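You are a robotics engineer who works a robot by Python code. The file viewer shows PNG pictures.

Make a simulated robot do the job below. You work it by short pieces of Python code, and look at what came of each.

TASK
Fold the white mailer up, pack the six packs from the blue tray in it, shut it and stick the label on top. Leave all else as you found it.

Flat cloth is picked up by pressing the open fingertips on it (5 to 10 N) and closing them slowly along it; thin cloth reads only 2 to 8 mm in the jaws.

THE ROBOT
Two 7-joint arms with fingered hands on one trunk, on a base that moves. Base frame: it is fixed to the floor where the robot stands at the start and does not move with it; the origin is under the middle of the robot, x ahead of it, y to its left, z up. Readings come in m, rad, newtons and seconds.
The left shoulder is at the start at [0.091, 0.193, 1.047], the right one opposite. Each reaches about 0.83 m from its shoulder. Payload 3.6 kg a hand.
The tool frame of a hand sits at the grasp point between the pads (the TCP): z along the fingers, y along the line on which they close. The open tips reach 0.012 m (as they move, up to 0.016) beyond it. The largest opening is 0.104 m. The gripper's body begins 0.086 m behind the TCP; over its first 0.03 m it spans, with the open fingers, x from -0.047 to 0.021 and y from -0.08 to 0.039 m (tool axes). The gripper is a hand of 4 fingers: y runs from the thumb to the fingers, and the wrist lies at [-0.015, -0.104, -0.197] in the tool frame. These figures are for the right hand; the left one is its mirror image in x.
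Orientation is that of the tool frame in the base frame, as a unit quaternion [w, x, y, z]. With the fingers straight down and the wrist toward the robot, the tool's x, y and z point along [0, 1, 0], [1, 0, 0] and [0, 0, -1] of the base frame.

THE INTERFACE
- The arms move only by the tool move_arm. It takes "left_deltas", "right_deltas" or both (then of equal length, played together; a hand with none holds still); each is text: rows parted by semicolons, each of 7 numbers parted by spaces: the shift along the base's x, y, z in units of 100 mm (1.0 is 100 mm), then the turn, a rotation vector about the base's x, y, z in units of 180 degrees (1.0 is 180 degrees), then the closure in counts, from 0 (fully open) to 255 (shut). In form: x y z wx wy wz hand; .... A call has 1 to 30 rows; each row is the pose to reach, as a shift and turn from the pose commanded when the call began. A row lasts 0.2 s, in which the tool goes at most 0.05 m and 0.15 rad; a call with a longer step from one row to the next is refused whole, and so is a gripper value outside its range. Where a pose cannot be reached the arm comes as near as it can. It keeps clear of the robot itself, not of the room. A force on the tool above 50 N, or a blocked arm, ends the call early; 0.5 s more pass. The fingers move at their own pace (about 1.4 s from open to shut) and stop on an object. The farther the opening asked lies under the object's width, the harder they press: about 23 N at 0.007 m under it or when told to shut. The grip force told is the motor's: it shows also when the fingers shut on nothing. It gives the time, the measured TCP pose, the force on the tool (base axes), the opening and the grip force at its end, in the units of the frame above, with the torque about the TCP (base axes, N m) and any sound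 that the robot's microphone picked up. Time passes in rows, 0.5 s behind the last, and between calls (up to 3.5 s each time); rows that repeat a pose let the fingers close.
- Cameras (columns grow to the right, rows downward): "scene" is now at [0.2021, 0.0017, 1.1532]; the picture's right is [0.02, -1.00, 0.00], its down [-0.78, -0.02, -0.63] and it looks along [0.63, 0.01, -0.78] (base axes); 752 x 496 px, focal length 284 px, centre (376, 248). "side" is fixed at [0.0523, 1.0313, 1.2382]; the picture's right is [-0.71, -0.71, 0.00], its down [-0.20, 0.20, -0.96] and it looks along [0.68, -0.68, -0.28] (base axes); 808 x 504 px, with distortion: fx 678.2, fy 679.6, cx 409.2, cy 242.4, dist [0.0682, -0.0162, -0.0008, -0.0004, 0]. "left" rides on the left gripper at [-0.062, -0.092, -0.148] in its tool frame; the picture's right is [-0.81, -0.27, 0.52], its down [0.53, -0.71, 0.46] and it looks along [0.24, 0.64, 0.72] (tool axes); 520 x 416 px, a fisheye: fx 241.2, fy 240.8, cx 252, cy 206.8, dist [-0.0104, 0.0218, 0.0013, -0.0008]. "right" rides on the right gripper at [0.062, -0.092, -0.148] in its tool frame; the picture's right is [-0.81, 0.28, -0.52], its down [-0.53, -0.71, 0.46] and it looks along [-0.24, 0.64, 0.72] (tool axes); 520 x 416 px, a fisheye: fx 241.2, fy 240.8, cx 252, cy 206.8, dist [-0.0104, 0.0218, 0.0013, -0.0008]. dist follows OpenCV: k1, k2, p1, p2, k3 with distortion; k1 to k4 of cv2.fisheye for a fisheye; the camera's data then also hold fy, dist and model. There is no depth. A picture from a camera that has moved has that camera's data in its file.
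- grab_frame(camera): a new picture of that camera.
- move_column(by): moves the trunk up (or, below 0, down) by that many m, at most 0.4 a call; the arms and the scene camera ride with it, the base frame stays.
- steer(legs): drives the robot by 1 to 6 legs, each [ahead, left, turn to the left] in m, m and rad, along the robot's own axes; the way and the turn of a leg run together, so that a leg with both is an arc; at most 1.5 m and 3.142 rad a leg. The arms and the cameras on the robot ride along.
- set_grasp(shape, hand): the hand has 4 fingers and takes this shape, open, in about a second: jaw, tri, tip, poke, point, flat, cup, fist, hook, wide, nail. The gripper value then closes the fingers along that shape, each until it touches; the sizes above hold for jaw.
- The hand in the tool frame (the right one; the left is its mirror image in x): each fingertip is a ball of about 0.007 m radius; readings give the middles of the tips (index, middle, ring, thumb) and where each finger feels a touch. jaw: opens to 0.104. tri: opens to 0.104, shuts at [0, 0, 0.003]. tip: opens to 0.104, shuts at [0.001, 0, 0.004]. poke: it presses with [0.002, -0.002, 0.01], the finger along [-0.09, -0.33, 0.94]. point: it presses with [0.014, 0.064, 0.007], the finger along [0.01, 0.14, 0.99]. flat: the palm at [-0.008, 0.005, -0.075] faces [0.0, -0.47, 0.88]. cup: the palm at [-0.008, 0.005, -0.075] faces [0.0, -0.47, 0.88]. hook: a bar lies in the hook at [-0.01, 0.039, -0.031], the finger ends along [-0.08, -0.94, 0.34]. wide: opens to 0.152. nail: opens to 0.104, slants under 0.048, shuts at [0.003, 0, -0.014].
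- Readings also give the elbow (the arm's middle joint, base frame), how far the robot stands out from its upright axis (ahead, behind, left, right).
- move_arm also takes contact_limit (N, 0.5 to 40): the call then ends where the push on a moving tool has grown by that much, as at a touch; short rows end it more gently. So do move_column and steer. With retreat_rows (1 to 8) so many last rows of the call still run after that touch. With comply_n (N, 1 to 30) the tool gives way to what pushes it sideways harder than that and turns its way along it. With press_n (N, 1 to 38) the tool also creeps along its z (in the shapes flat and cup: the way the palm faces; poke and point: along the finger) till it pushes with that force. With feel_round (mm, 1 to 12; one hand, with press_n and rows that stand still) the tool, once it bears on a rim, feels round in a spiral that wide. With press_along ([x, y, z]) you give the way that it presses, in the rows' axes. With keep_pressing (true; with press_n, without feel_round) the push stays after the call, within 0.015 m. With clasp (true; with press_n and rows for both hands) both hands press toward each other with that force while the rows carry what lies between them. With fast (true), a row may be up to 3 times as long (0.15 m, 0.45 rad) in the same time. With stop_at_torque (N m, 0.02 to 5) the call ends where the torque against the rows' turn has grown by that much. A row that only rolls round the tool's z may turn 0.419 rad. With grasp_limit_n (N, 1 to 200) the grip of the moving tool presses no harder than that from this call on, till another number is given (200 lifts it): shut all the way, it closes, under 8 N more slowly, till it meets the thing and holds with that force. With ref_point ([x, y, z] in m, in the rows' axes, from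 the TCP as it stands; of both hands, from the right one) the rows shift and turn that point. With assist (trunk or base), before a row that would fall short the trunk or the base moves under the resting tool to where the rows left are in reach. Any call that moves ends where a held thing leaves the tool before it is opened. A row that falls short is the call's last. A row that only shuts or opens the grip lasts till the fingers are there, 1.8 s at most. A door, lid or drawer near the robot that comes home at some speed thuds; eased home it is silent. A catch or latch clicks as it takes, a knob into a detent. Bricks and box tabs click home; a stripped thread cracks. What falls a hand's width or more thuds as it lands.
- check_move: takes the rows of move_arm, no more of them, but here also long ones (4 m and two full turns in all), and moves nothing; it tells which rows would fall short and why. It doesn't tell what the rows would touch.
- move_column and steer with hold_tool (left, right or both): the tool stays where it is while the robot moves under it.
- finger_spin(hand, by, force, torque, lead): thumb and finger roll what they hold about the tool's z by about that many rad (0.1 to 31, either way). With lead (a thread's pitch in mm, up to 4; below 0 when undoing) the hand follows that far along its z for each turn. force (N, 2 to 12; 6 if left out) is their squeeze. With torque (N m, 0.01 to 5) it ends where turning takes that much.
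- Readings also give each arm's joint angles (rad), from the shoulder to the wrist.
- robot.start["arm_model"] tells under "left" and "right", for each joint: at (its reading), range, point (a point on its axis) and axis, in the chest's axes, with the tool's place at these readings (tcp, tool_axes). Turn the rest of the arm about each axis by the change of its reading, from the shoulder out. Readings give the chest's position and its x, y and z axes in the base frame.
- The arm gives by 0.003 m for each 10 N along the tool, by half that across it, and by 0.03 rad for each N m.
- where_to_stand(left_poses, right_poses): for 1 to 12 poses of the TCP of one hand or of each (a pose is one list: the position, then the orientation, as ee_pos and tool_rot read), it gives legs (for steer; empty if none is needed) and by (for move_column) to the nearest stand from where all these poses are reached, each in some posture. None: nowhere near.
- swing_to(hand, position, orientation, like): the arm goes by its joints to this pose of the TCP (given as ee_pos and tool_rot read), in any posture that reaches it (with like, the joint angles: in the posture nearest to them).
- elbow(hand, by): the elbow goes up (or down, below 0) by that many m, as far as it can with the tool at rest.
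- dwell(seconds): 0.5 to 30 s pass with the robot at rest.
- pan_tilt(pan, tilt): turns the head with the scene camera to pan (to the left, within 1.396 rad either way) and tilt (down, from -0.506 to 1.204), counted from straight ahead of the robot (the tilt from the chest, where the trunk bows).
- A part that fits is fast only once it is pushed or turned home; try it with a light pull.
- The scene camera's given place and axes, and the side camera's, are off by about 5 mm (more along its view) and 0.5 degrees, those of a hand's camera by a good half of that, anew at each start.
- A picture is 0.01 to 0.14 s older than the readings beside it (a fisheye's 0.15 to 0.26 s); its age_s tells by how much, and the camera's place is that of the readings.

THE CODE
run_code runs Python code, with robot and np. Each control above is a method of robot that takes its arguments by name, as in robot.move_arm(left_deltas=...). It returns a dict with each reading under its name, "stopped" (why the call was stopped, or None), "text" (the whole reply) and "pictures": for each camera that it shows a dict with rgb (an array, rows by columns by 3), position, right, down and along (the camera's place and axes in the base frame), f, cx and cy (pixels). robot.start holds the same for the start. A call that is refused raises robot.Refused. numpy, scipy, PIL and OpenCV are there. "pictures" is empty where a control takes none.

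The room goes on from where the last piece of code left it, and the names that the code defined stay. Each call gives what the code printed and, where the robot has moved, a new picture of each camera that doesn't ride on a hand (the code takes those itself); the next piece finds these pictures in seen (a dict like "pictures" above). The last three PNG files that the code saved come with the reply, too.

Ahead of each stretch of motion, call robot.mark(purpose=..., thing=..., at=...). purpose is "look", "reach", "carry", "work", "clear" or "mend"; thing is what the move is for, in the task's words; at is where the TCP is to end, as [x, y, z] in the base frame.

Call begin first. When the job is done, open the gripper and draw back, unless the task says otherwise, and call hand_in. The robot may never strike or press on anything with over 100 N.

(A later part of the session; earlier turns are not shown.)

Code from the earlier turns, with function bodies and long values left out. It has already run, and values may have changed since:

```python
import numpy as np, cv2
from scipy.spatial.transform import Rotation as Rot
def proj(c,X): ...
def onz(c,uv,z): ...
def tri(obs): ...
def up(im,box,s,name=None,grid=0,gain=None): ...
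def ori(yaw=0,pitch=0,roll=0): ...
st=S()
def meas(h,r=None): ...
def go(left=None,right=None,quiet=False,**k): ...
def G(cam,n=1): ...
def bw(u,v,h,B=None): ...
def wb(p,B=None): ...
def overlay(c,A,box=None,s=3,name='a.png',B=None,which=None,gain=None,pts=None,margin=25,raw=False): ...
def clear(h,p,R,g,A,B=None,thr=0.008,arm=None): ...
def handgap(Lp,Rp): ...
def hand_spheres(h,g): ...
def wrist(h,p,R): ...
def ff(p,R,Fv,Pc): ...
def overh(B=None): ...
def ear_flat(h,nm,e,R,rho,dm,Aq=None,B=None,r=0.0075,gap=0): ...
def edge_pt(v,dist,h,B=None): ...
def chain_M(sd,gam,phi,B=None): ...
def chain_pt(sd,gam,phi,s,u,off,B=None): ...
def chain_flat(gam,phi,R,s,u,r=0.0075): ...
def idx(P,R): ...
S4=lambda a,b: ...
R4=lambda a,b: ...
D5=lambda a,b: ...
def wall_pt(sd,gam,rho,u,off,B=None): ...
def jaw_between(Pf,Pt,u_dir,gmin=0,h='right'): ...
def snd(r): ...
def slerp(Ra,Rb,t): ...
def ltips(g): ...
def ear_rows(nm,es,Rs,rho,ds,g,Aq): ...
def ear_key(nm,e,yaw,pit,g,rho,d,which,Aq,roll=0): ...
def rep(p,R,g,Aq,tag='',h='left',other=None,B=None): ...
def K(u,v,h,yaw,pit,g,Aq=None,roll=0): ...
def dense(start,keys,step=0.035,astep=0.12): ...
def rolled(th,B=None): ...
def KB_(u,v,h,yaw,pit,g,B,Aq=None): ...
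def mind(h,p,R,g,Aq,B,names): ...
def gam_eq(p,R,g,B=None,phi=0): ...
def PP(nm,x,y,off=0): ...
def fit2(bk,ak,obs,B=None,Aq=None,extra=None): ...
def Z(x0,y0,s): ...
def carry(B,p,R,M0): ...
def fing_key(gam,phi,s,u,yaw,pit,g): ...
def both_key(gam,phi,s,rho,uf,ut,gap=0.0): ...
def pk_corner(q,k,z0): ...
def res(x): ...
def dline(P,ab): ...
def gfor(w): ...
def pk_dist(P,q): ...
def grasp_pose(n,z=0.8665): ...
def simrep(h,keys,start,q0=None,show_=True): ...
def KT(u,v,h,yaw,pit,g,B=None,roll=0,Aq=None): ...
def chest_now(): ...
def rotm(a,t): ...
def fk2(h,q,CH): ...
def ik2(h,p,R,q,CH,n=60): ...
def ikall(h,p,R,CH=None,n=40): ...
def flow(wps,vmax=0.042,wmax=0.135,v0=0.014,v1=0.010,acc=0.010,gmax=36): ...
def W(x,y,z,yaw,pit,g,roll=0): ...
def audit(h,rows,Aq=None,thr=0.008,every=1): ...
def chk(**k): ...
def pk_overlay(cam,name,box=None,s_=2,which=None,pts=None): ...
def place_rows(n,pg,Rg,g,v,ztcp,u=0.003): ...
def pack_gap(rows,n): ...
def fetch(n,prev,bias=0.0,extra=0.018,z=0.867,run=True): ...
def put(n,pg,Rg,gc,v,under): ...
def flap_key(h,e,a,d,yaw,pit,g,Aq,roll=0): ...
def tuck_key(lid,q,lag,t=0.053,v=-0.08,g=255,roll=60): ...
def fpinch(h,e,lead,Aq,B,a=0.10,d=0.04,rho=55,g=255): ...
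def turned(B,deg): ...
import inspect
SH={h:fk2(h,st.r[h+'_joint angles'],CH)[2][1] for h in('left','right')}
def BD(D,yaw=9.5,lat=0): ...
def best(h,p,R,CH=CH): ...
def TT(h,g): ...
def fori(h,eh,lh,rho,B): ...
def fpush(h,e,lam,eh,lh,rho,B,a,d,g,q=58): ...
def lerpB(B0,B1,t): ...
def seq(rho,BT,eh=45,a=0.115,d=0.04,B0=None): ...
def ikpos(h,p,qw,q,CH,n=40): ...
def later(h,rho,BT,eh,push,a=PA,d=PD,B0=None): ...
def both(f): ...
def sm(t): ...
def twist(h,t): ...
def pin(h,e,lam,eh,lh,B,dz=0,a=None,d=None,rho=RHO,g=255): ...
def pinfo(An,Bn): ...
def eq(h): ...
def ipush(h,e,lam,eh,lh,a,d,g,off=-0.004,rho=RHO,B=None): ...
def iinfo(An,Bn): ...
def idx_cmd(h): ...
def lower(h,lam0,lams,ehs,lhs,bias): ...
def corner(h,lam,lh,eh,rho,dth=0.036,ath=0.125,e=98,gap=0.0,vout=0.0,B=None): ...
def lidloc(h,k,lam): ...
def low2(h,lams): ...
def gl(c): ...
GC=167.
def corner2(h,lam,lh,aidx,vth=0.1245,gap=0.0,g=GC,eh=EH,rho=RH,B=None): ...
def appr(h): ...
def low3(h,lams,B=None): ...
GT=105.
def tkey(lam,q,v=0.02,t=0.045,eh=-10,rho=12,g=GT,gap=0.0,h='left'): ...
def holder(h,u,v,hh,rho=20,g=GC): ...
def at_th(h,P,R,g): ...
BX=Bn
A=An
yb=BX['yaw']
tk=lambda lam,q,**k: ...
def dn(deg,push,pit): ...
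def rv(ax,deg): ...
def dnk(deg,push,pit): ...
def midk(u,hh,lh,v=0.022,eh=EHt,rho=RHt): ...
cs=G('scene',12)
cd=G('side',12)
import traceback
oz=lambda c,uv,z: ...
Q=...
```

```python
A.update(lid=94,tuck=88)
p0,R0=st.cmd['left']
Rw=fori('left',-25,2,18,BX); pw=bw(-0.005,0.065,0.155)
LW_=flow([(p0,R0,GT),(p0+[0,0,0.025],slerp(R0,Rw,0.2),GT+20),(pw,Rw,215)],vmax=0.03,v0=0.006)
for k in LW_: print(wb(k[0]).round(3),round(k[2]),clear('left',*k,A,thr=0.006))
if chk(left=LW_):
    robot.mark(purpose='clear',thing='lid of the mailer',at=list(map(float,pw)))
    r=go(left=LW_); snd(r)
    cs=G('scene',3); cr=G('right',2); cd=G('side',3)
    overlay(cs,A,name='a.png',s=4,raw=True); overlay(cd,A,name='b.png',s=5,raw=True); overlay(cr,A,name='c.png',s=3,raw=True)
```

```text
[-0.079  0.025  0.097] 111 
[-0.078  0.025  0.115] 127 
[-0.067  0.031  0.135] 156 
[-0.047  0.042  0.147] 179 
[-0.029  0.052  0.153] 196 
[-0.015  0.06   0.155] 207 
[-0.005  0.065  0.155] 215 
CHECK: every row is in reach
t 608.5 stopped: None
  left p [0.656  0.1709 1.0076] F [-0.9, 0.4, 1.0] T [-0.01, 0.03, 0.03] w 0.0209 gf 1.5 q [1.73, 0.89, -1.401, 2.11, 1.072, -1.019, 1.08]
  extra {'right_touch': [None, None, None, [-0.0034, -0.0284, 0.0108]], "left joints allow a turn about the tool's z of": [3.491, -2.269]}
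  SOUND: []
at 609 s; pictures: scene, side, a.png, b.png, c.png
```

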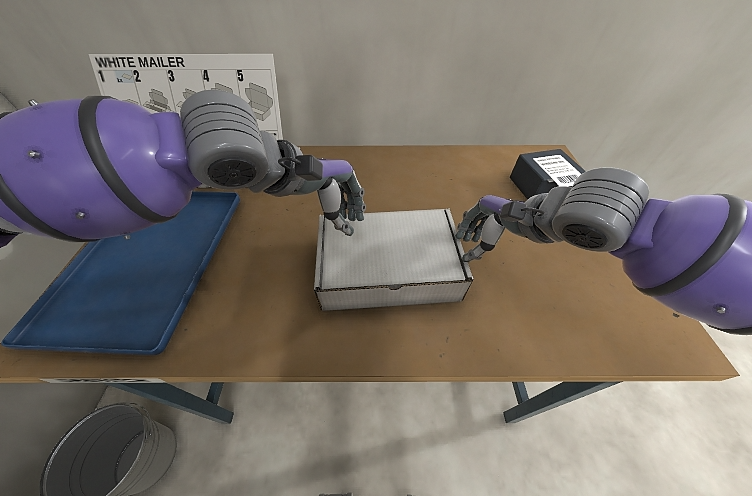

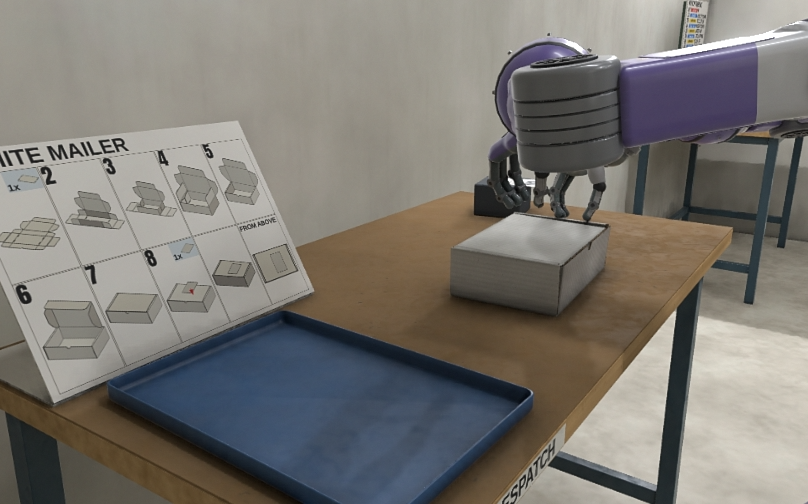

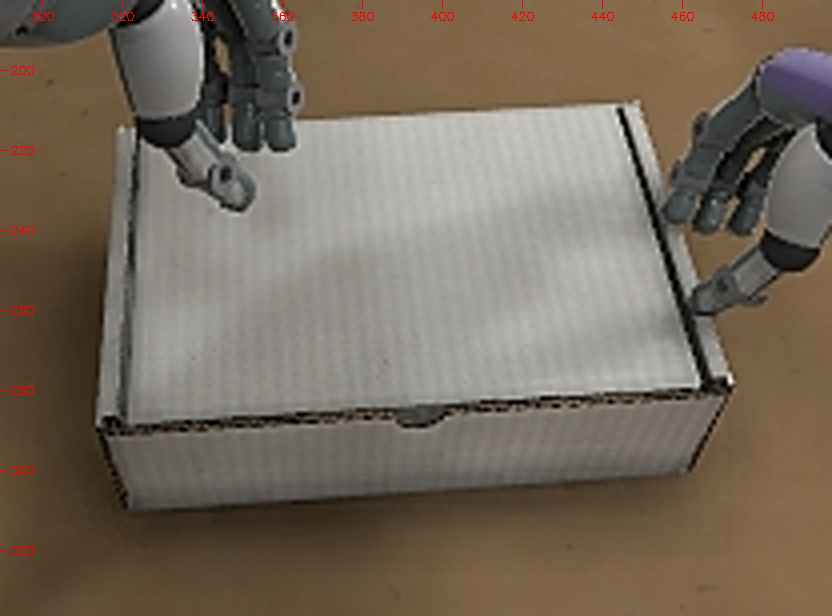

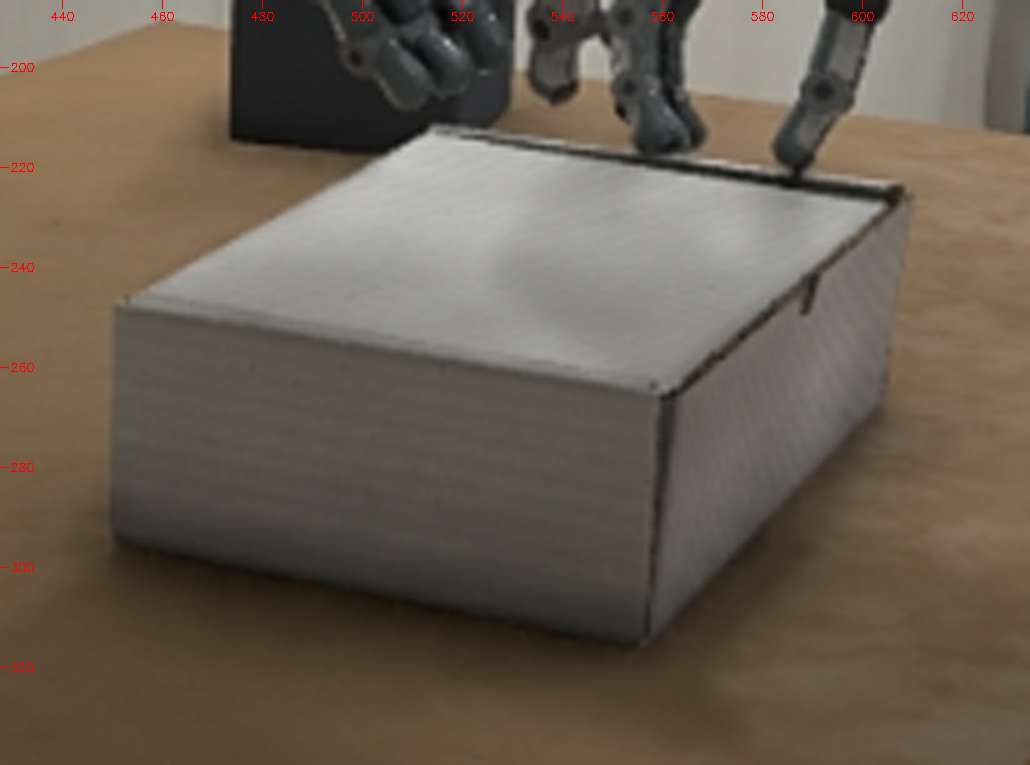

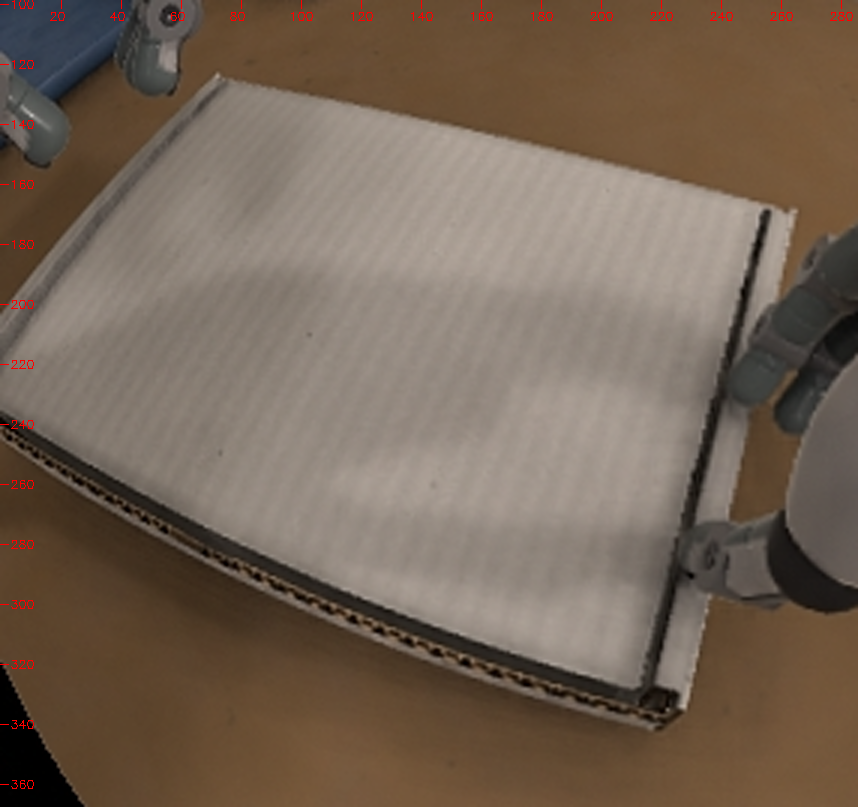

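```python
LY=22.5; LZ=0.9255; LN=np.array([0.9365,-0.2765,LZ]); lax=np.array([np.cos(np.radians(LY)),np.sin(np.radians(LY)),0]); lay=np.array([-lax[1],lax[0],0])
def labkey(dyaw,p,ins=0.012,back=0.0,lat=0.006,up_=0,g=255):
    R=ori(LY+dyaw,90-p,0); P=LN+lax*(ins-back)+lay*lat+[0,0,up_]; return P-R[:,2]*0.0035,R,g
def placekey(dyaw,p,hh,ins=0.012,lat=0.006,g=255):
    R=ori(yb+dyaw,90-p,0); P=bw(-0.06+ins,-0.022+lat,hh); return P-R[:,2]*0.0035,R,g
p0,R0=st.cmd['right']
for dyaw,p in((0,30),(-10,30),(0,36),(-10,36),(-15,28)):
    k=labkey(dyaw,p); kp_=labkey(dyaw,p,back=0.05,g=190); pl=placekey(dyaw,p,0.096)
    path=[(p0+[0,0,0.04],R0,GC),(np.array([0.79,-0.2,0.97]),slerp(R0,k[1],0.6),190),kp_,k,(k[0]+[-0.03,-0.012,0.08],k[1],255),(np.array([0.76,-0.08,1.02]),pl[1],255),(pl[0]+[0,0,0.05],pl[1],255),pl]
    print(dyaw,p,'wrist',wrist('right',*k[:2]).round(3),round(np.linalg.norm(wrist('right',*k[:2])-SH['right']),3),wrist('right',*pl[:2]).round(3),round(np.linalg.norm(wrist('right',*pl[:2])-SH['right']),3))
    chk(right=path)
```

```text
0 30 wrist [ 0.743 -0.367  0.936] 0.586 [0.424 0.005 0.958] 0.334
CHECK: right hand would fall short: row 6, 7, 8 (row 6: joint 5, 7 at its end (1 is at the shoulder); short by 0.023 m and 0.017 rad; another posture of the arm reaches the last pose; with assist the robot looks for a place from which the rows are in reach)
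-10 30 wrist [ 0.728 -0.33   0.936] 0.561 [0.414 0.043 0.958] 0.349
CHECK: right hand would fall short: row 6, 7, 8 (row 6: joint 5, 7 at its end (1 is at the shoulder); short by 0.106 m and 0.052 rad; another posture of the arm reaches the last pose; with assist the robot looks for a place from which the rows are in reach)
0 36 wrist [ 0.745 -0.366  0.959] 0.576 [0.426 0.006 0.982] 0.317
CHECK: right hand would fall short: row 6, 7, 8 (row 6: joint 5, 7 at its end (1 is at the shoulder); short by 0.018 m and 0.017 rad; another posture of the arm reaches the last pose; with assist the robot looks for a place from which the rows are in reach)
-10 36 wrist [ 0.73  -0.329  0.959] 0.551 [0.416 0.043 0.982] 0.332
CHECK: right hand would fall short: row 6, 7, 8 (row 6: joint 5, 7 at its end (1 is at the shoulder); short by 0.096 m and 0.052 rad; another posture of the arm reaches the last pose; with assist the robot looks for a place from which the rows are in reach)
-15 28 wrist [ 0.723 -0.311  0.928] 0.555 [0.411 0.063 0.95 ] 0.364
CHECK: right hand would fall short: row 6, 7, 8 (row 6: joint 5, 7 at its end (1 is at the shoulder); short by 0.148 m and 0.105 rad; another posture of the arm reaches the last pose; with assist the robot looks for a place from which the rows are in reach)
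at 609 s; pictures: scene, side
```

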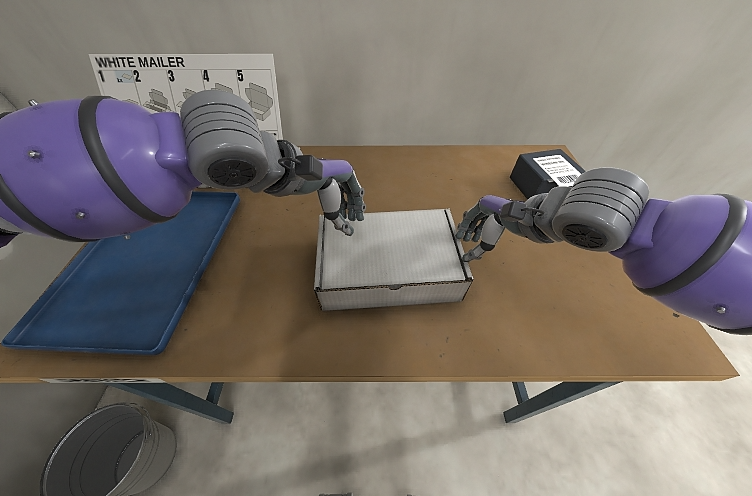

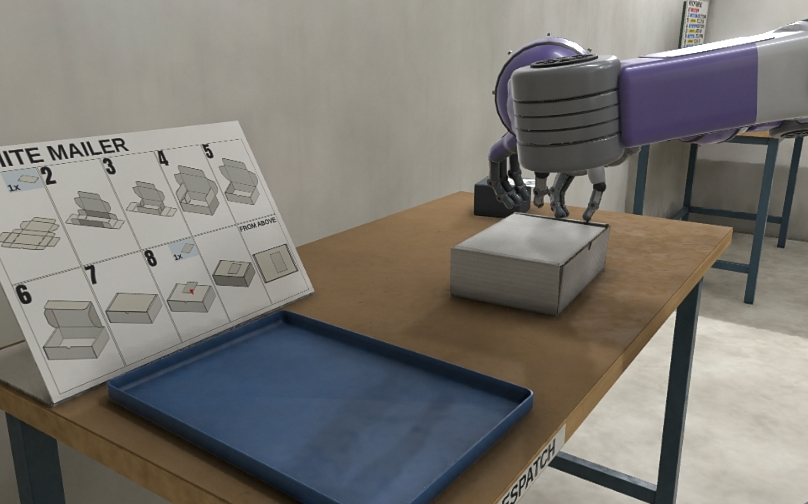

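```python
CH=chest_now()
def sols(k,lo=-6.2,hi=-1.5,n=60):
    o=[x for x in ikall('right',k[0],k[1],CH,n) if lo<x[0][4]+x[0][6]<hi]
    return [(np.round(x[0],2).tolist(),np.round(x[1],2).tolist()) for x in o[::max(1,len(o)//5)]]
for nm_,k in(('pick',labkey(0,33)),('place',placekey(0,33,0.096)),('place+20',placekey(20,33,0.096)),('place45',placekey(0,45,0.096))):
    print(nm_); [print('  ',s_) for s_ in sols(k)]
```

```text
pick
   ([1.11, 0.81, -0.82, 0.72, -2.83, -0.63, -2.37], [0.48, -0.32, 1.06])
   ([1.11, 0.81, -0.82, 0.72, -2.83, -0.63, -2.37], [0.48, -0.32, 1.06])
   ([1.11, 0.81, -0.82, 0.72, -2.83, -0.63, -2.37], [0.48, -0.32, 1.06])
   ([1.13, 0.82, -0.88, 0.72, -2.76, -0.64, -2.4], [0.48, -0.32, 1.07])
   ([1.39, 0.88, -1.59, 0.72, -2.08, -0.77, -2.63], [0.5, -0.33, 1.1])
   ([1.67, 0.8, -2.36, 0.72, -1.49, -0.98, -2.68], [0.53, -0.31, 1.14])
   ([1.68, 0.8, -2.39, 0.72, -1.46, -0.99, -2.68], [0.53, -0.31, 1.14])
   ([1.71, 0.76, -2.54, 0.72, -1.35, -1.03, -2.67], [0.54, -0.31, 1.14])
place
place+20
place45
at 609 s; pictures: none, as the robot has not moved
```

```python
FL=np.diag([-1.,-1,1])
def labkey(dyaw,p,ins=0.012,back=0.0,lat=-0.008,up_=0,g=255):
    R=ori(LY+dyaw,90-p,0)@FL; P=LN+lax*(ins-back)+lay*lat+[0,0,up_]; return P-R[:,2]*0.0035,R,g
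def placekey(dyaw,p,hh,ins=0.012,lat=-0.008,g=255):
    R=ori(yb+dyaw,90-p,0)@FL; P=bw(-0.06+ins+0.003,-0.022+lat,hh); return P-R[:,2]*0.0035,R,g
sp,na=hand_spheres('right',255); print([(n_,x.round(3).tolist()) for x,n_ in zip(sp,na) if n_ in('middle','palm')][:19])
for nm_,k in(('pick',labkey(0,2)),('place',placekey(0,14,0.101))):
    print(nm_,round(np.linalg.norm(wrist('right',*k[:2])-SH['right']),3)); [print('  ',s_) for s_ in sols(k,-3.5,1)]
p0,R0=st.cmd['right']; kpre=labkey(0,2,back=0.04,g=185)
rvec=Rot.from_matrix(kpre[1]@R0.T).as_rotvec(); ang=np.linalg.norm(rvec); ax_=rvec/ang; print(ax_,np.degrees(ang),ax_@R0[:,2])
if ax_@R0[:,2]<0: ax_,ang=-ax_,2*np.pi-ang
print(np.degrees(ang))
```

```text
[('middle', [-0.011, 0.007, 0.004, 0.007]), ('middle', [-0.011, 0.008, -0.002, 0.007]), ('middle', [-0.011, 0.008, -0.008, 0.007]), ('middle', [-0.011, 0.009, -0.014, 0.008]), ('middle', [-0.011, 0.009, -0.014, 0.008]), ('middle', [-0.011, 0.013, -0.023, 0.008]), ('middle', [-0.011, 0.016, -0.032, 0.008]), ('middle', [-0.011, 0.02, -0.041, 0.008]), ('middle', [-0.011, 0.02, -0.041, 0.008]), ('middle', [-0.011, 0.022, -0.051, 0.008]), ('middle', [-0.011, 0.023, -0.062, 0.009]), ('middle', [-0.011, 0.024, -0.072, 0.01]), ('middle', [-0.011, 0.026, -0.082, 0.01]), ('palm', [0.006, 0.024, -0.088, 0.015]), ('palm', [0.006, 0.01, -0.094, 0.016]), ('palm', [0.006, -0.004, -0.1, 0.018]), ('palm', [0.006, -0.017, -0.106, 0.019]), ('palm', [0.006, -0.031, -0.112, 0.021]), ('palm', [0.006, -0.045, -0.118, 0.022])]
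pick 0.551
   ([1.03, 0.41, 0.35, 1.02, -2.42, 1.1, -0.83], [0.49, -0.24, 1.01])
   ([1.24, 0.95, -0.94, 1.02, -1.52, 0.53, -0.51], [0.48, -0.35, 1.1])
   ([1.66, 1.01, -1.74, 1.02, -0.85, 0.29, -0.76], [0.5, -0.36, 1.16])
   ([1.86, 0.96, -2.14, 1.02, -0.2, 0.23, -1.2], [0.52, -0.35, 1.19])
   ([1.97, 0.91, -2.37, 1.02, -2.83, -0.23, 1.57], [0.53, -0.34, 1.2])
place 0.288
   ([0.44, -0.02, -0.58, 2.34, -0.29, -1.75, -2.82], [0.32, -0.11, 0.91])
   ([0.97, 0.46, -1.09, 2.34, 0.15, -1.81, -2.05], [0.47, -0.23, 0.99])
   ([1.16, 0.53, -1.27, 2.34, 0.25, -1.77, -1.85], [0.5, -0.24, 1.02])
   ([1.38, 0.57, -1.49, 2.34, -2.79, 1.71, 1.49], [0.54, -0.24, 1.07])
   ([1.52, 0.57, -1.63, 2.34, 0.41, -1.66, -1.54], [0.55, -0.24, 1.1])
   ([1.85, 0.51, -1.94, 2.34, 0.52, -1.52, -1.26], [0.58, -0.22, 1.18])
[ 0.6317  0.3066 -0.712 ] 156.22062578353294 0.7253868739602243
156.22062578353294
at 609 s; pictures: none, as the robot has not moved
```

```python
def rollpath(kpre):
    p0,R0=st.cmd['right']; w0=wrist('right',p0,R0); w1=wrist('right',*kpre[:2]); out=[]
    for t,lift in((0.0,0),(0.06,0.022),(0.25,0.05),(0.5,0.06),(0.75,0.04),(1,0)):
        tr=max(0,(t-0.04)/0.96); R=slerp(R0,kpre[1],tr); w=w0+(w1-w0)*tr+[0,0,lift]
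        out.append((w-R@np.array([-0.015,-0.104,-0.197]),R,GC+(kpre[2]-GC)*min(1,t*4)))
    return out
for dyaw in(0,8,15):
    k=labkey(dyaw,2); kpre=labkey(dyaw,2,back=0.04,g=185); pl=placekey(dyaw,14,0.101)
    path=rollpath(kpre)[1:]+[k,(k[0]+[-0.02,-0.008,0.05],k[1],255),(np.array([0.84,-0.17,1.01]),slerp(k[1],pl[1],0.4),255),(np.array([0.72,-0.02,1.01]),slerp(k[1],pl[1],0.8),255),(pl[0]+[0,0,0.04],pl[1],255),pl,(pl[0]-pl[1][:,2]*0.035,pl[1],230)]
    print(dyaw); chk(right=path)
print([np.round(x[0],3) for x in rollpath(kpre)])
```

```text
0
CHECK: every row is in reach
8
CHECK: every row is in reach
15
CHECK: every row is in reach
[array([ 0.696, -0.027,  0.932]), array([ 0.699, -0.03 ,  0.954]), array([ 0.73 , -0.063,  0.982]), array([ 0.785, -0.121,  0.997]), array([ 0.85 , -0.199,  0.978]), array([ 0.911, -0.297,  0.926])]
at 609 s; pictures: scene, side
```

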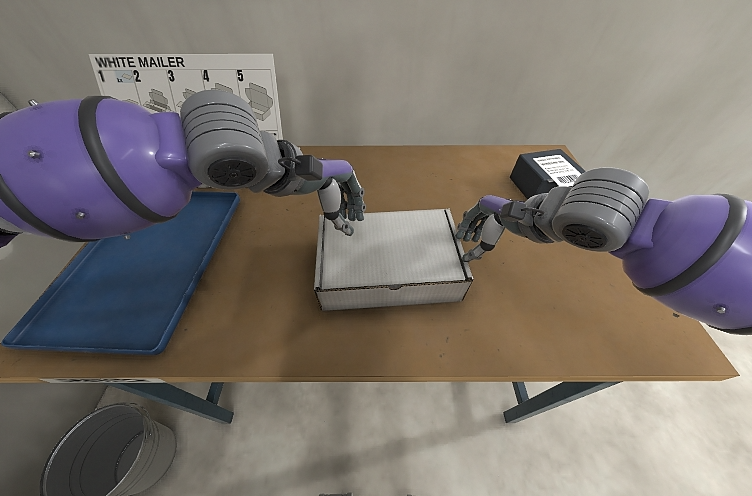

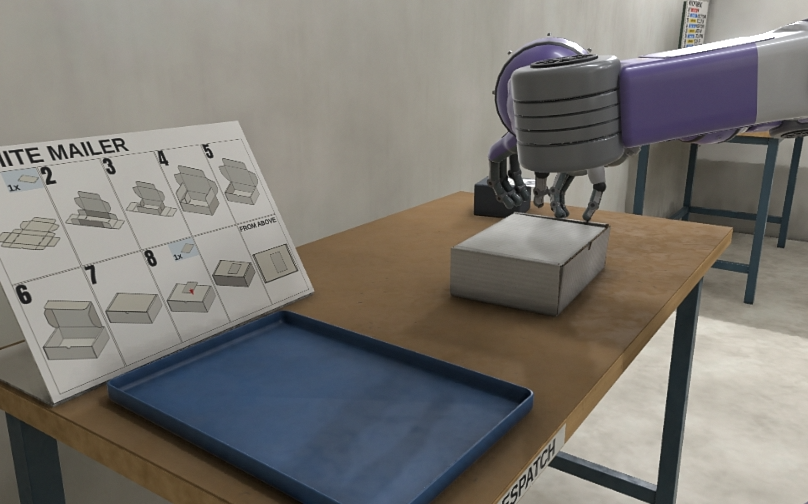

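```python
kpre=labkey(0,2,back=0.038,g=185); kpp=labkey(0,2,back=0.085,up_=0.012,g=185)
wps=rollpath(kpp)+[kpre]
RP=flow(wps,v0=0.008,v1=0.008); RP=[(p,R,GC if i<2 else 185.) for i,(p,R,g) in enumerate(RP)]; print(len(RP))
Lk=(*st.cmd['left'],215)
def lowest(h,k):
    sp,na=hand_spheres(h,k[2]); X=k[0]+sp[:,:3]@k[1].T; return round((X[:,2]-sp[:,3]).min(),3)
for i,k in enumerate(RP): print(i,k[0].round(3),clear('right',*k,A,thr=0.012),handgap(Lk,k)[0],lowest('right',k))
if chk(right=RP):
    robot.mark(purpose='reach',thing='label',at=list(map(float,kpre[0])))
    r=go(right=RP)
    cs=G('scene',6); cr=G('right',4); cd=G('side',6)
    up(cs['rgb'],(495,135,615,225),8,'a.png',grid=10); up(cr['rgb'],(0,0,520,416),2,'b.png',grid=20); up(cd['rgb'],(465,150,600,235),7,'c.png',grid=10)
```

```text
25
0 [ 0.697 -0.028  0.945] thumb/efr:8 index/lid:10 thumb/lid:11 index/dr:10 thumb/dr:11 index/sr:5 middle/sr:8 thumb/sr:5 index/tr:5 middle/tr:8 thumb/tr:5 index/ir:6 thumb/ir:6 0.177 0.927
1 [ 0.701 -0.032  0.964]  0.183 0.944
2 [ 0.708 -0.038  0.975]  0.186 0.953
3 [ 0.715 -0.045  0.982]  0.19 0.957
4 [ 0.723 -0.052  0.988]  0.196 0.961
5 [ 0.731 -0.06   0.994]  0.203 0.964
6 [ 0.74 -0.07  1.  ]  0.213 0.968
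7 [ 0.749 -0.08   1.006]  0.225 0.971
8 [ 0.759 -0.092  1.011]  0.238 0.974
9 [ 0.769 -0.104  1.014]  0.253 0.976
10 [ 0.779 -0.117  1.015]  0.269 0.976
11 [ 0.789 -0.132  1.014]  0.286 0.975
12 [ 0.8   -0.147  1.012]  0.305 0.972
13 [ 0.81  -0.164  1.008]  0.325 0.968
14 [ 0.82  -0.182  1.004]  0.346 0.964
15 [ 0.829 -0.2    0.999]  0.368 0.958
16 [ 0.836 -0.218  0.993]  0.389 0.951
17 [ 0.841 -0.238  0.985]  0.406 0.944
18 [ 0.845 -0.257  0.976]  0.423 0.935
19 [ 0.849 -0.277  0.966]  0.441 0.926
20 [ 0.855 -0.298  0.954]  0.455 0.915
21 [ 0.869 -0.313  0.938]  0.468 0.902
22 [ 0.889 -0.308  0.931]  0.466 0.895
23 [ 0.903 -0.301  0.927]  0.463 0.891
24 [ 0.912 -0.295  0.926]  0.46 0.89
CHECK: every row is in reach
t 614.0 stopped: None
  right p [ 0.9127 -0.2956  0.9263] F [0.2, 0.3, -0.3] T [0.0, 0.01, -0.01] w 0.0299 gf 0.0 q [1.019, 1.037, -0.714, 1.21, -1.63, 0.552, -0.436]
  extra {"right joints allow a turn about the tool's z of": [0.873, -0.698]}
at 614 s; pictures: scene, side, a.png, b.png, c.png
```

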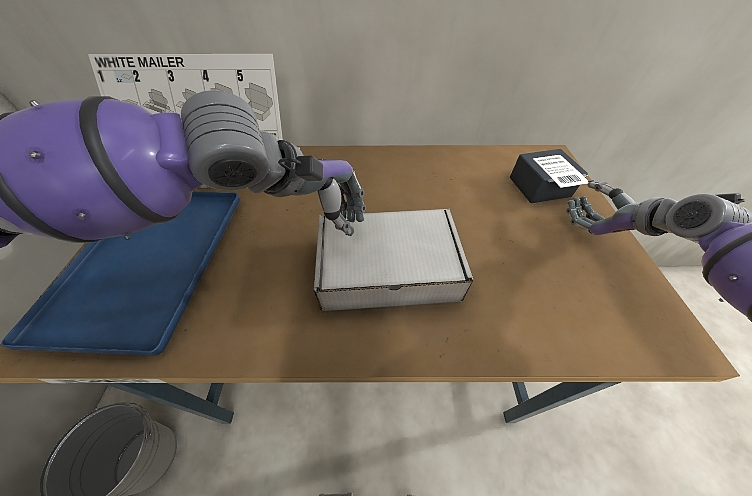

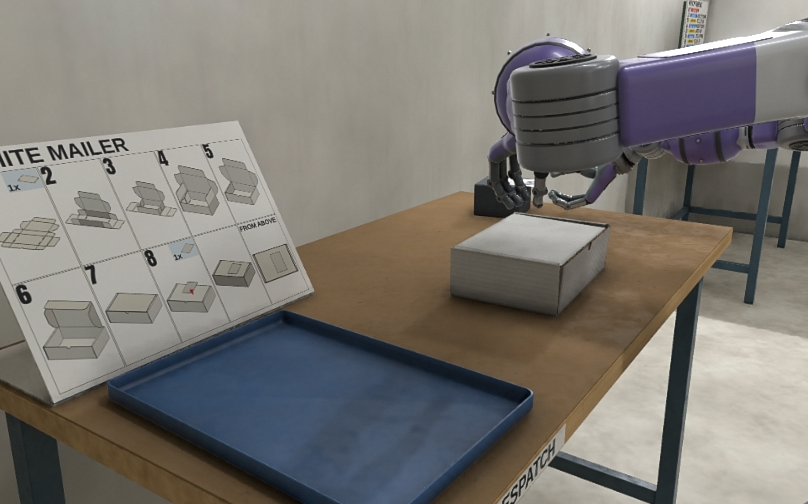

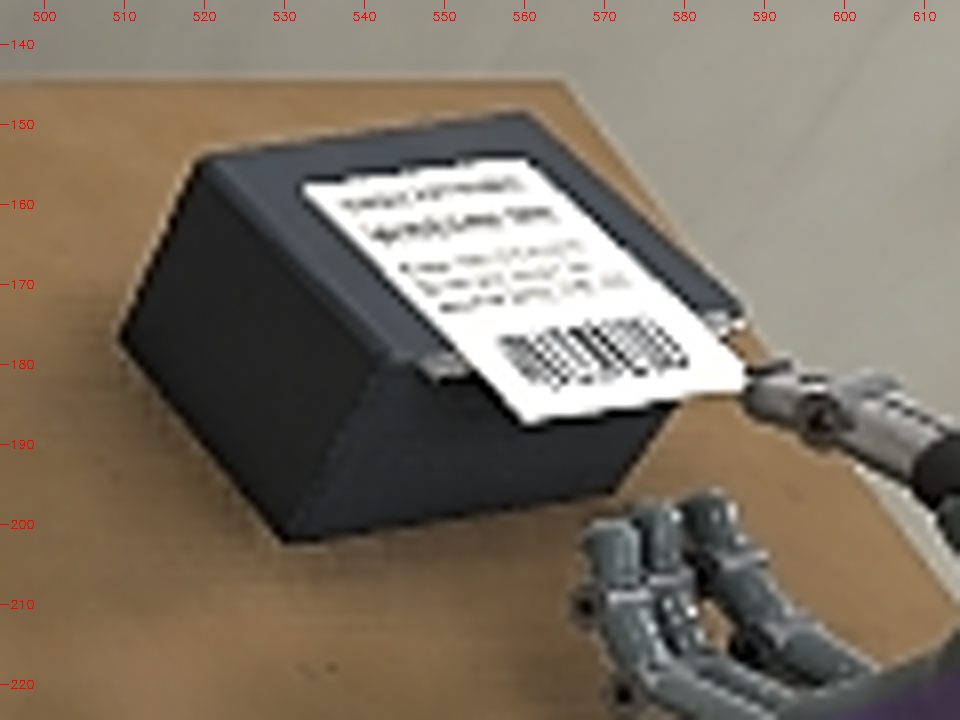

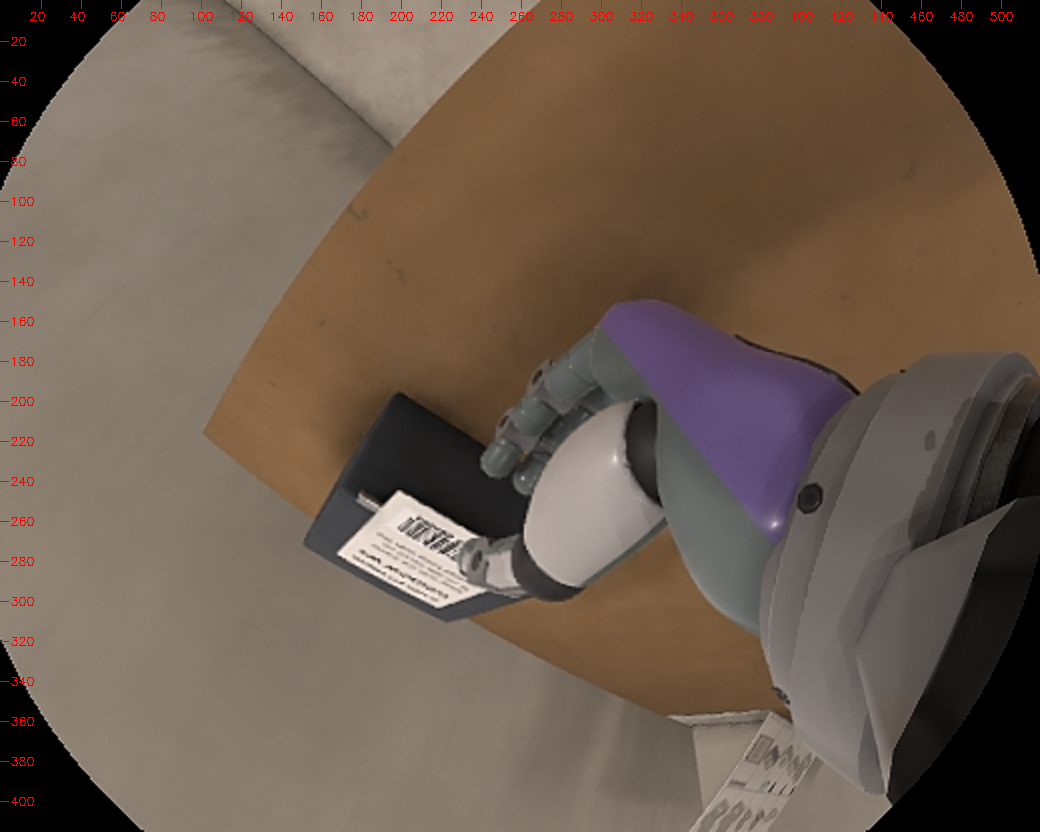

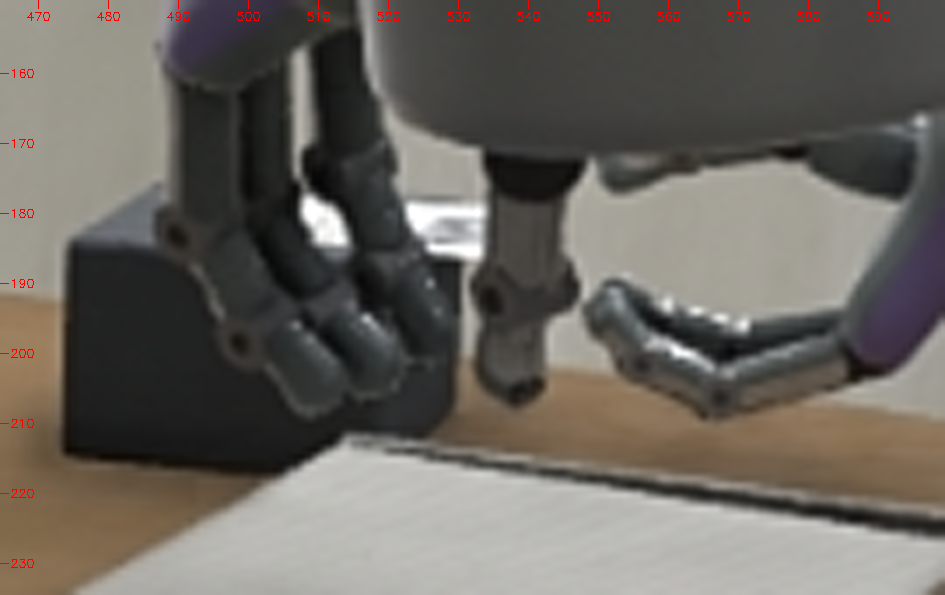

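```python
up(cr['rgb'],(150,215,270,315),8,'a.png',grid=10)
lc=lambda N=None,ax=None,ay=None:np.array([LN+lay*0.038,LN-lay*0.038,LN-lay*0.038+lax*0.12,LN+lay*0.038+lax*0.12])
print(proj(cr,lc()).round(1),proj(cs,lc()).round(1))
T_=meas('right')[0]+np.array(st.r['right_fingertips'])@meas('right')[1].T; print(proj(cr,T_).round(1),proj(cs,T_).round(1),proj(cd,T_).round(1))
```

```text
[[272.4 285. ]
 [201.9 244.8]
 [167.5 277.1]
 [218.  304.2]] [[559.9 187.4]
 [589.7 183. ]
 [558.4 153.7]
 [531.3 157.3]]
[[247.2 228.6]
 [264.3 237.1]
 [281.1 245. ]
 [236.1 278.2]] [[582.9 198.7]
 [576.  200.4]
 [570.9 202.3]
 [592.2 183.1]] [[553.  191.7]
 [551.7 193.9]
 [552.  195.2]
 [553.5 173. ]]
at 614 s; pictures: a.png
```

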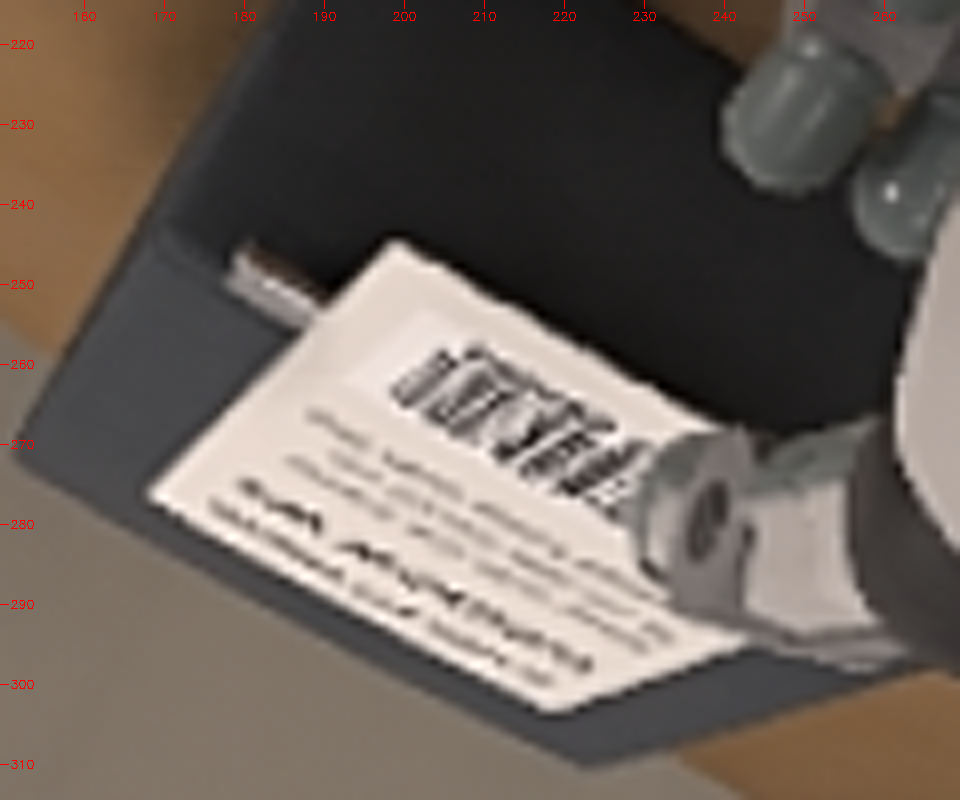

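```python
zc=Z(150,215,8); zs=Z(495,135,8)
for nm_,a_,b_ in(('near right',(396,238),(752,386)),('far right',(145,495),(524,158)),('far left',(556,716),(300,185)),('bar right front',(247,253),(745,322)),('disp far right',(12,455),(525,110))):
    X,res=tri([(cr,zc(*a_)),(cs,zs(*b_))]); print(nm_,X.round(4),'along,lat',round((X-LN)@lax,4),round((X-LN)@lay,4),np.round(res,1).tolist())
X=oz(cs,zs(527,424),0.925); print('near left',round((X-LN)@lax,4),round((X-LN)@lay,4))
for a_ in((396,238),(660,408),(247,253),(330,305),(225,280),(310,327)):
    X=oz(cr,zc(*a_),0.9250); print(a_,round((X-LN)@lax,4),round((X-LN)@lay,4))
```

```text
near right [ 0.9555 -0.3114  0.9236] along,lat 0.0042 -0.0395 [[0.5, -0.4], [0.1, -0.3]]
far right [ 1.0582 -0.2682  0.9263] along,lat 0.1156 -0.0389 [[-0.2, 0.2], [-0.1, 0.1]]
far left [ 1.0302 -0.1965  0.9259] along,lat 0.1172 0.038 [[-0.2, 0.2], [-0.1, 0.1]]
bar right front [ 0.9803 -0.3139  0.9257] along,lat 0.0261 -0.0513 [[-1.1, 1.1], [-0.3, 0.6]]
disp far right [ 1.0915 -0.2763  0.9234] along,lat 0.1433 -0.0591 [[-0.4, 0.3], [-0.1, 0.2]]
near left 0.0001 0.0365
(396, 238) 0.0028 -0.0399
(660, 408) 0.0056 -0.0043
(247, 253) 0.0245 -0.051
(330, 305) 0.0249 -0.0397
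(225, 280) 0.0338 -0.0509
(310, 327) 0.0328 -0.0394
at 614 s; pictures: none, as the robot has not moved
```

```python
LN[2]=0.9247
kin=labkey(0,2,ins=0.0135,g=185); p0,R0=st.cmd['right']
rows=[(p0+(kin[0]-p0)*t,kin[1],g) for t,g in((0.35,185),(0.7,185),(0.92,185),(1,205))]+[(kin[0],kin[1],255)]
robot.mark(purpose='reach',thing='label',at=list(map(float,kin[0])))
r=go(right=rows,grasp_limit_n=10); snd(r)
print(st.r['right_fingertips'])
cs=G('scene',4); cr=G('right',3); cd=G('side',4)
up(cs['rgb'],(495,135,615,225),8,'a.png',grid=10); up(cr['rgb'],(140,170,330,330),5,'b.png',grid=20); up(cd['rgb'],(465,150,600,235),7,'c.png',grid=10)
```

```text
t 616.6 stopped: None
  right p [ 0.9502 -0.2811  0.925 ] F [0.4, -0.2, 1.1] T [0.04, 0.02, 0.01] w 0.0 gf 9.8 q [1.148, 0.902, -0.728, 1.023, -1.646, 0.607, -0.522]
  extra {'right_touch': [[0.0064, -0.0012, 0.0047], [-0.0115, -0.0016, 0.0033], None, [0.0001, -0.0025, 0.0035]], "right joints allow a turn about the tool's z of": [0.524, -0.698]}
  SOUND: []
[[0.0058, 0.0039, 0.0037], [-0.0114, 0.0032, 0.0037], [-0.027, 0.0002, -0.0003], [0.0001, -0.0078, 0.0024]]
at 617 s; pictures: scene, side, a.png, b.png, c.png
```

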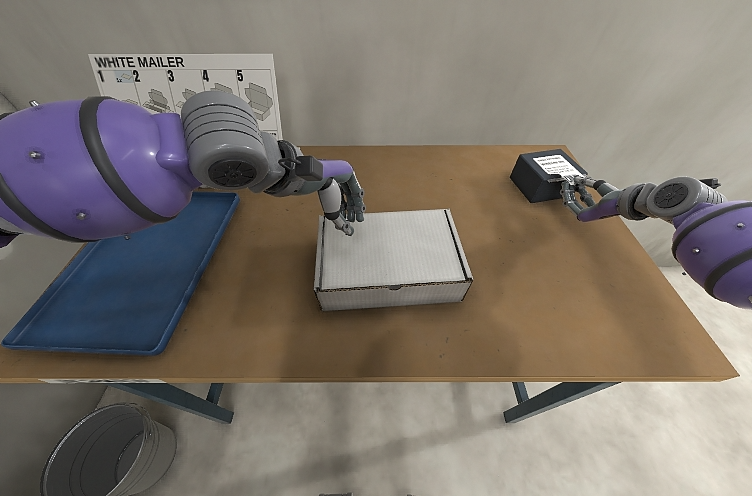

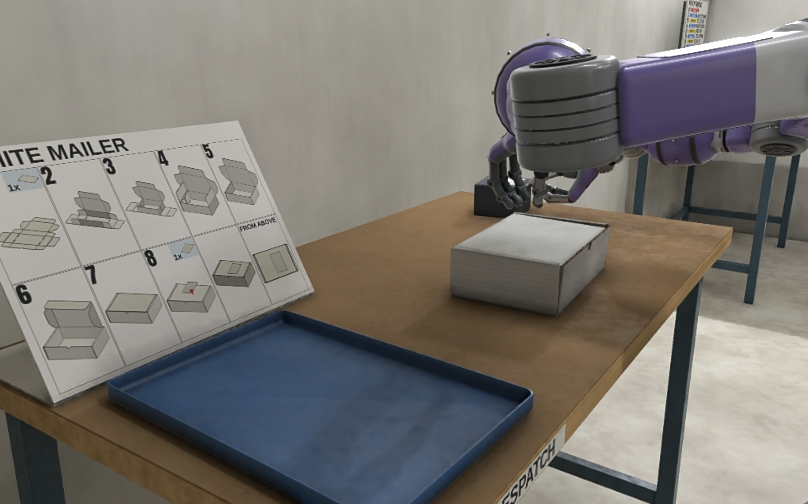

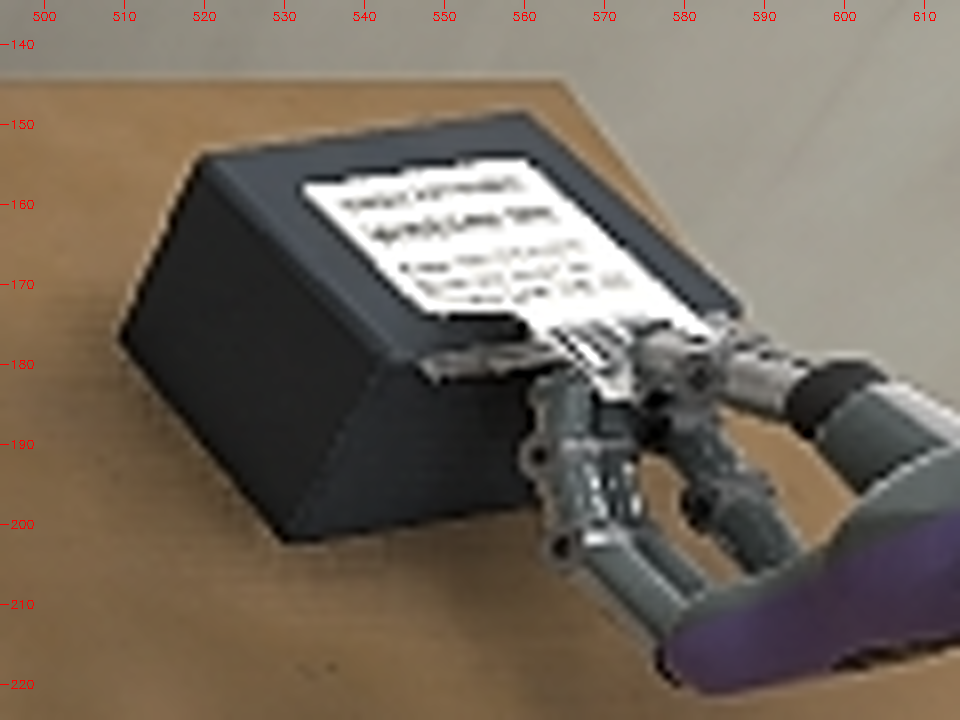

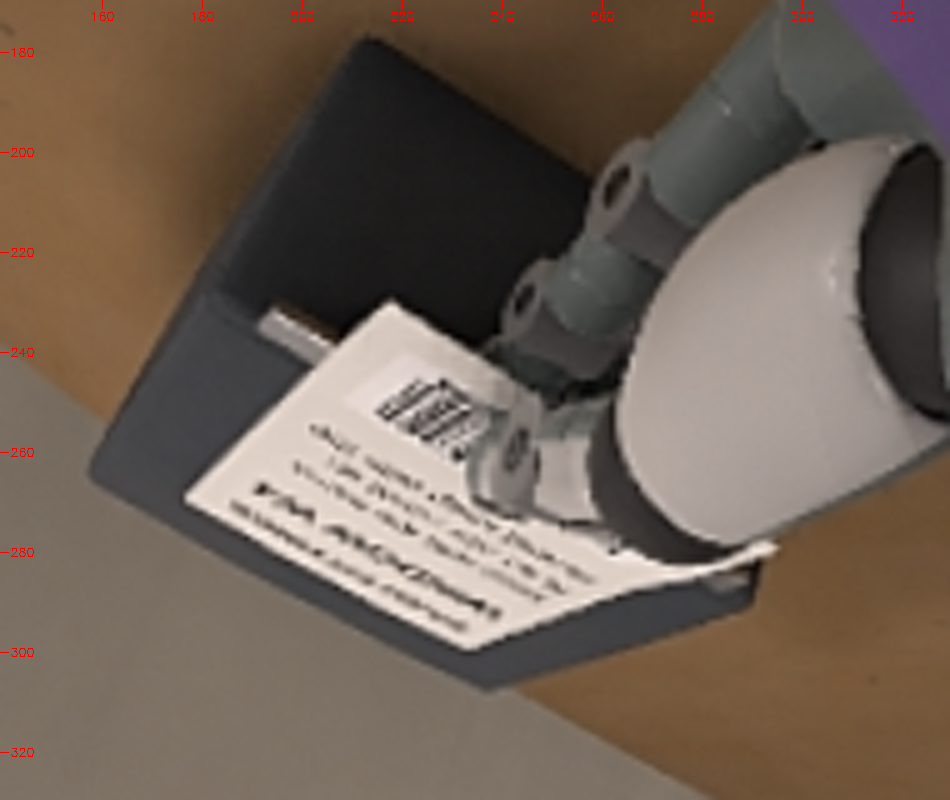

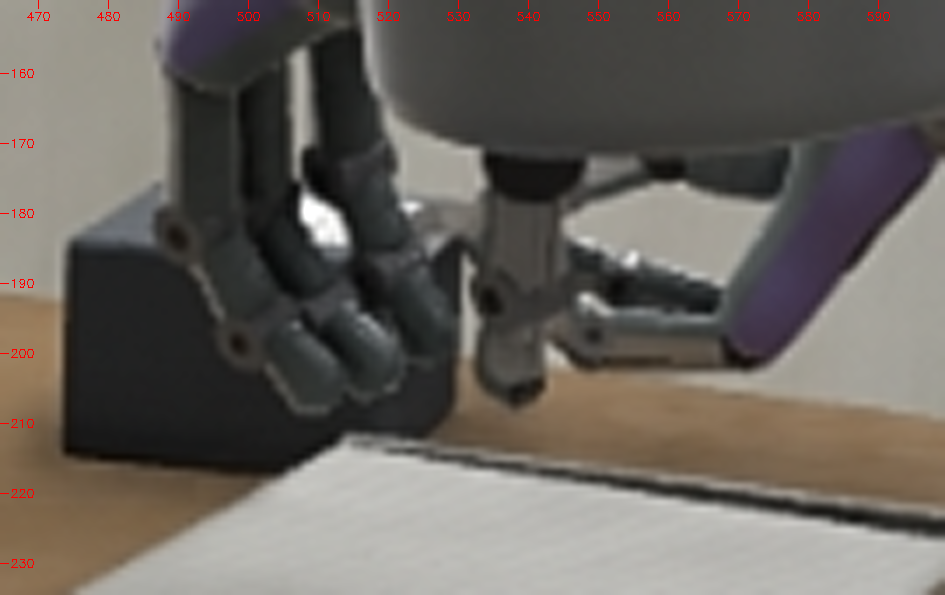

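```python
def peel(fw,u_,p): return labkey(0,p,ins=0.0135+fw,up_=u_)
PE=[peel(0.000,0.006,4),peel(0.002,0.013,8),peel(0.005,0.021,12),peel(0.009,0.031,16),peel(0.013,0.041,20)]
if chk(right=PE):
    robot.mark(purpose='work',thing='label (peel off the dispenser)',at=list(map(float,PE[-1][0])))
    r=go(right=PE,contact_limit=6); snd(r)
    cs=G('scene',4); cr=G('right',3); cd=G('side',4)
    up(cs['rgb'],(495,125,615,215),8,'a.png',grid=10); up(cr['rgb'],(140,170,330,330),5,'b.png',grid=20); up(cd['rgb'],(465,140,600,225),7,'c.png',grid=10)
```

```text
CHECK: every row is in reach
t 618.9 stopped: None
  right p [ 0.9638 -0.2746  0.9659] F [0.3, 0.0, -0.2] T [0.0, 0.01, -0.01] w 0.0 gf 9.7 q [1.491, 0.822, -0.874, 0.862, -1.827, 1.052, -0.367]
  extra {'right_touch': [[0.0057, -0.0006, 0.0045], [-0.0107, -0.0006, 0.003], None, [-0.0002, -0.0011, 0.0035]], "right joints allow a turn about the tool's z of": [0.349, -1.047]}
  SOUND: []
at 619 s; pictures: scene, side, a.png, b.png, c.png
```

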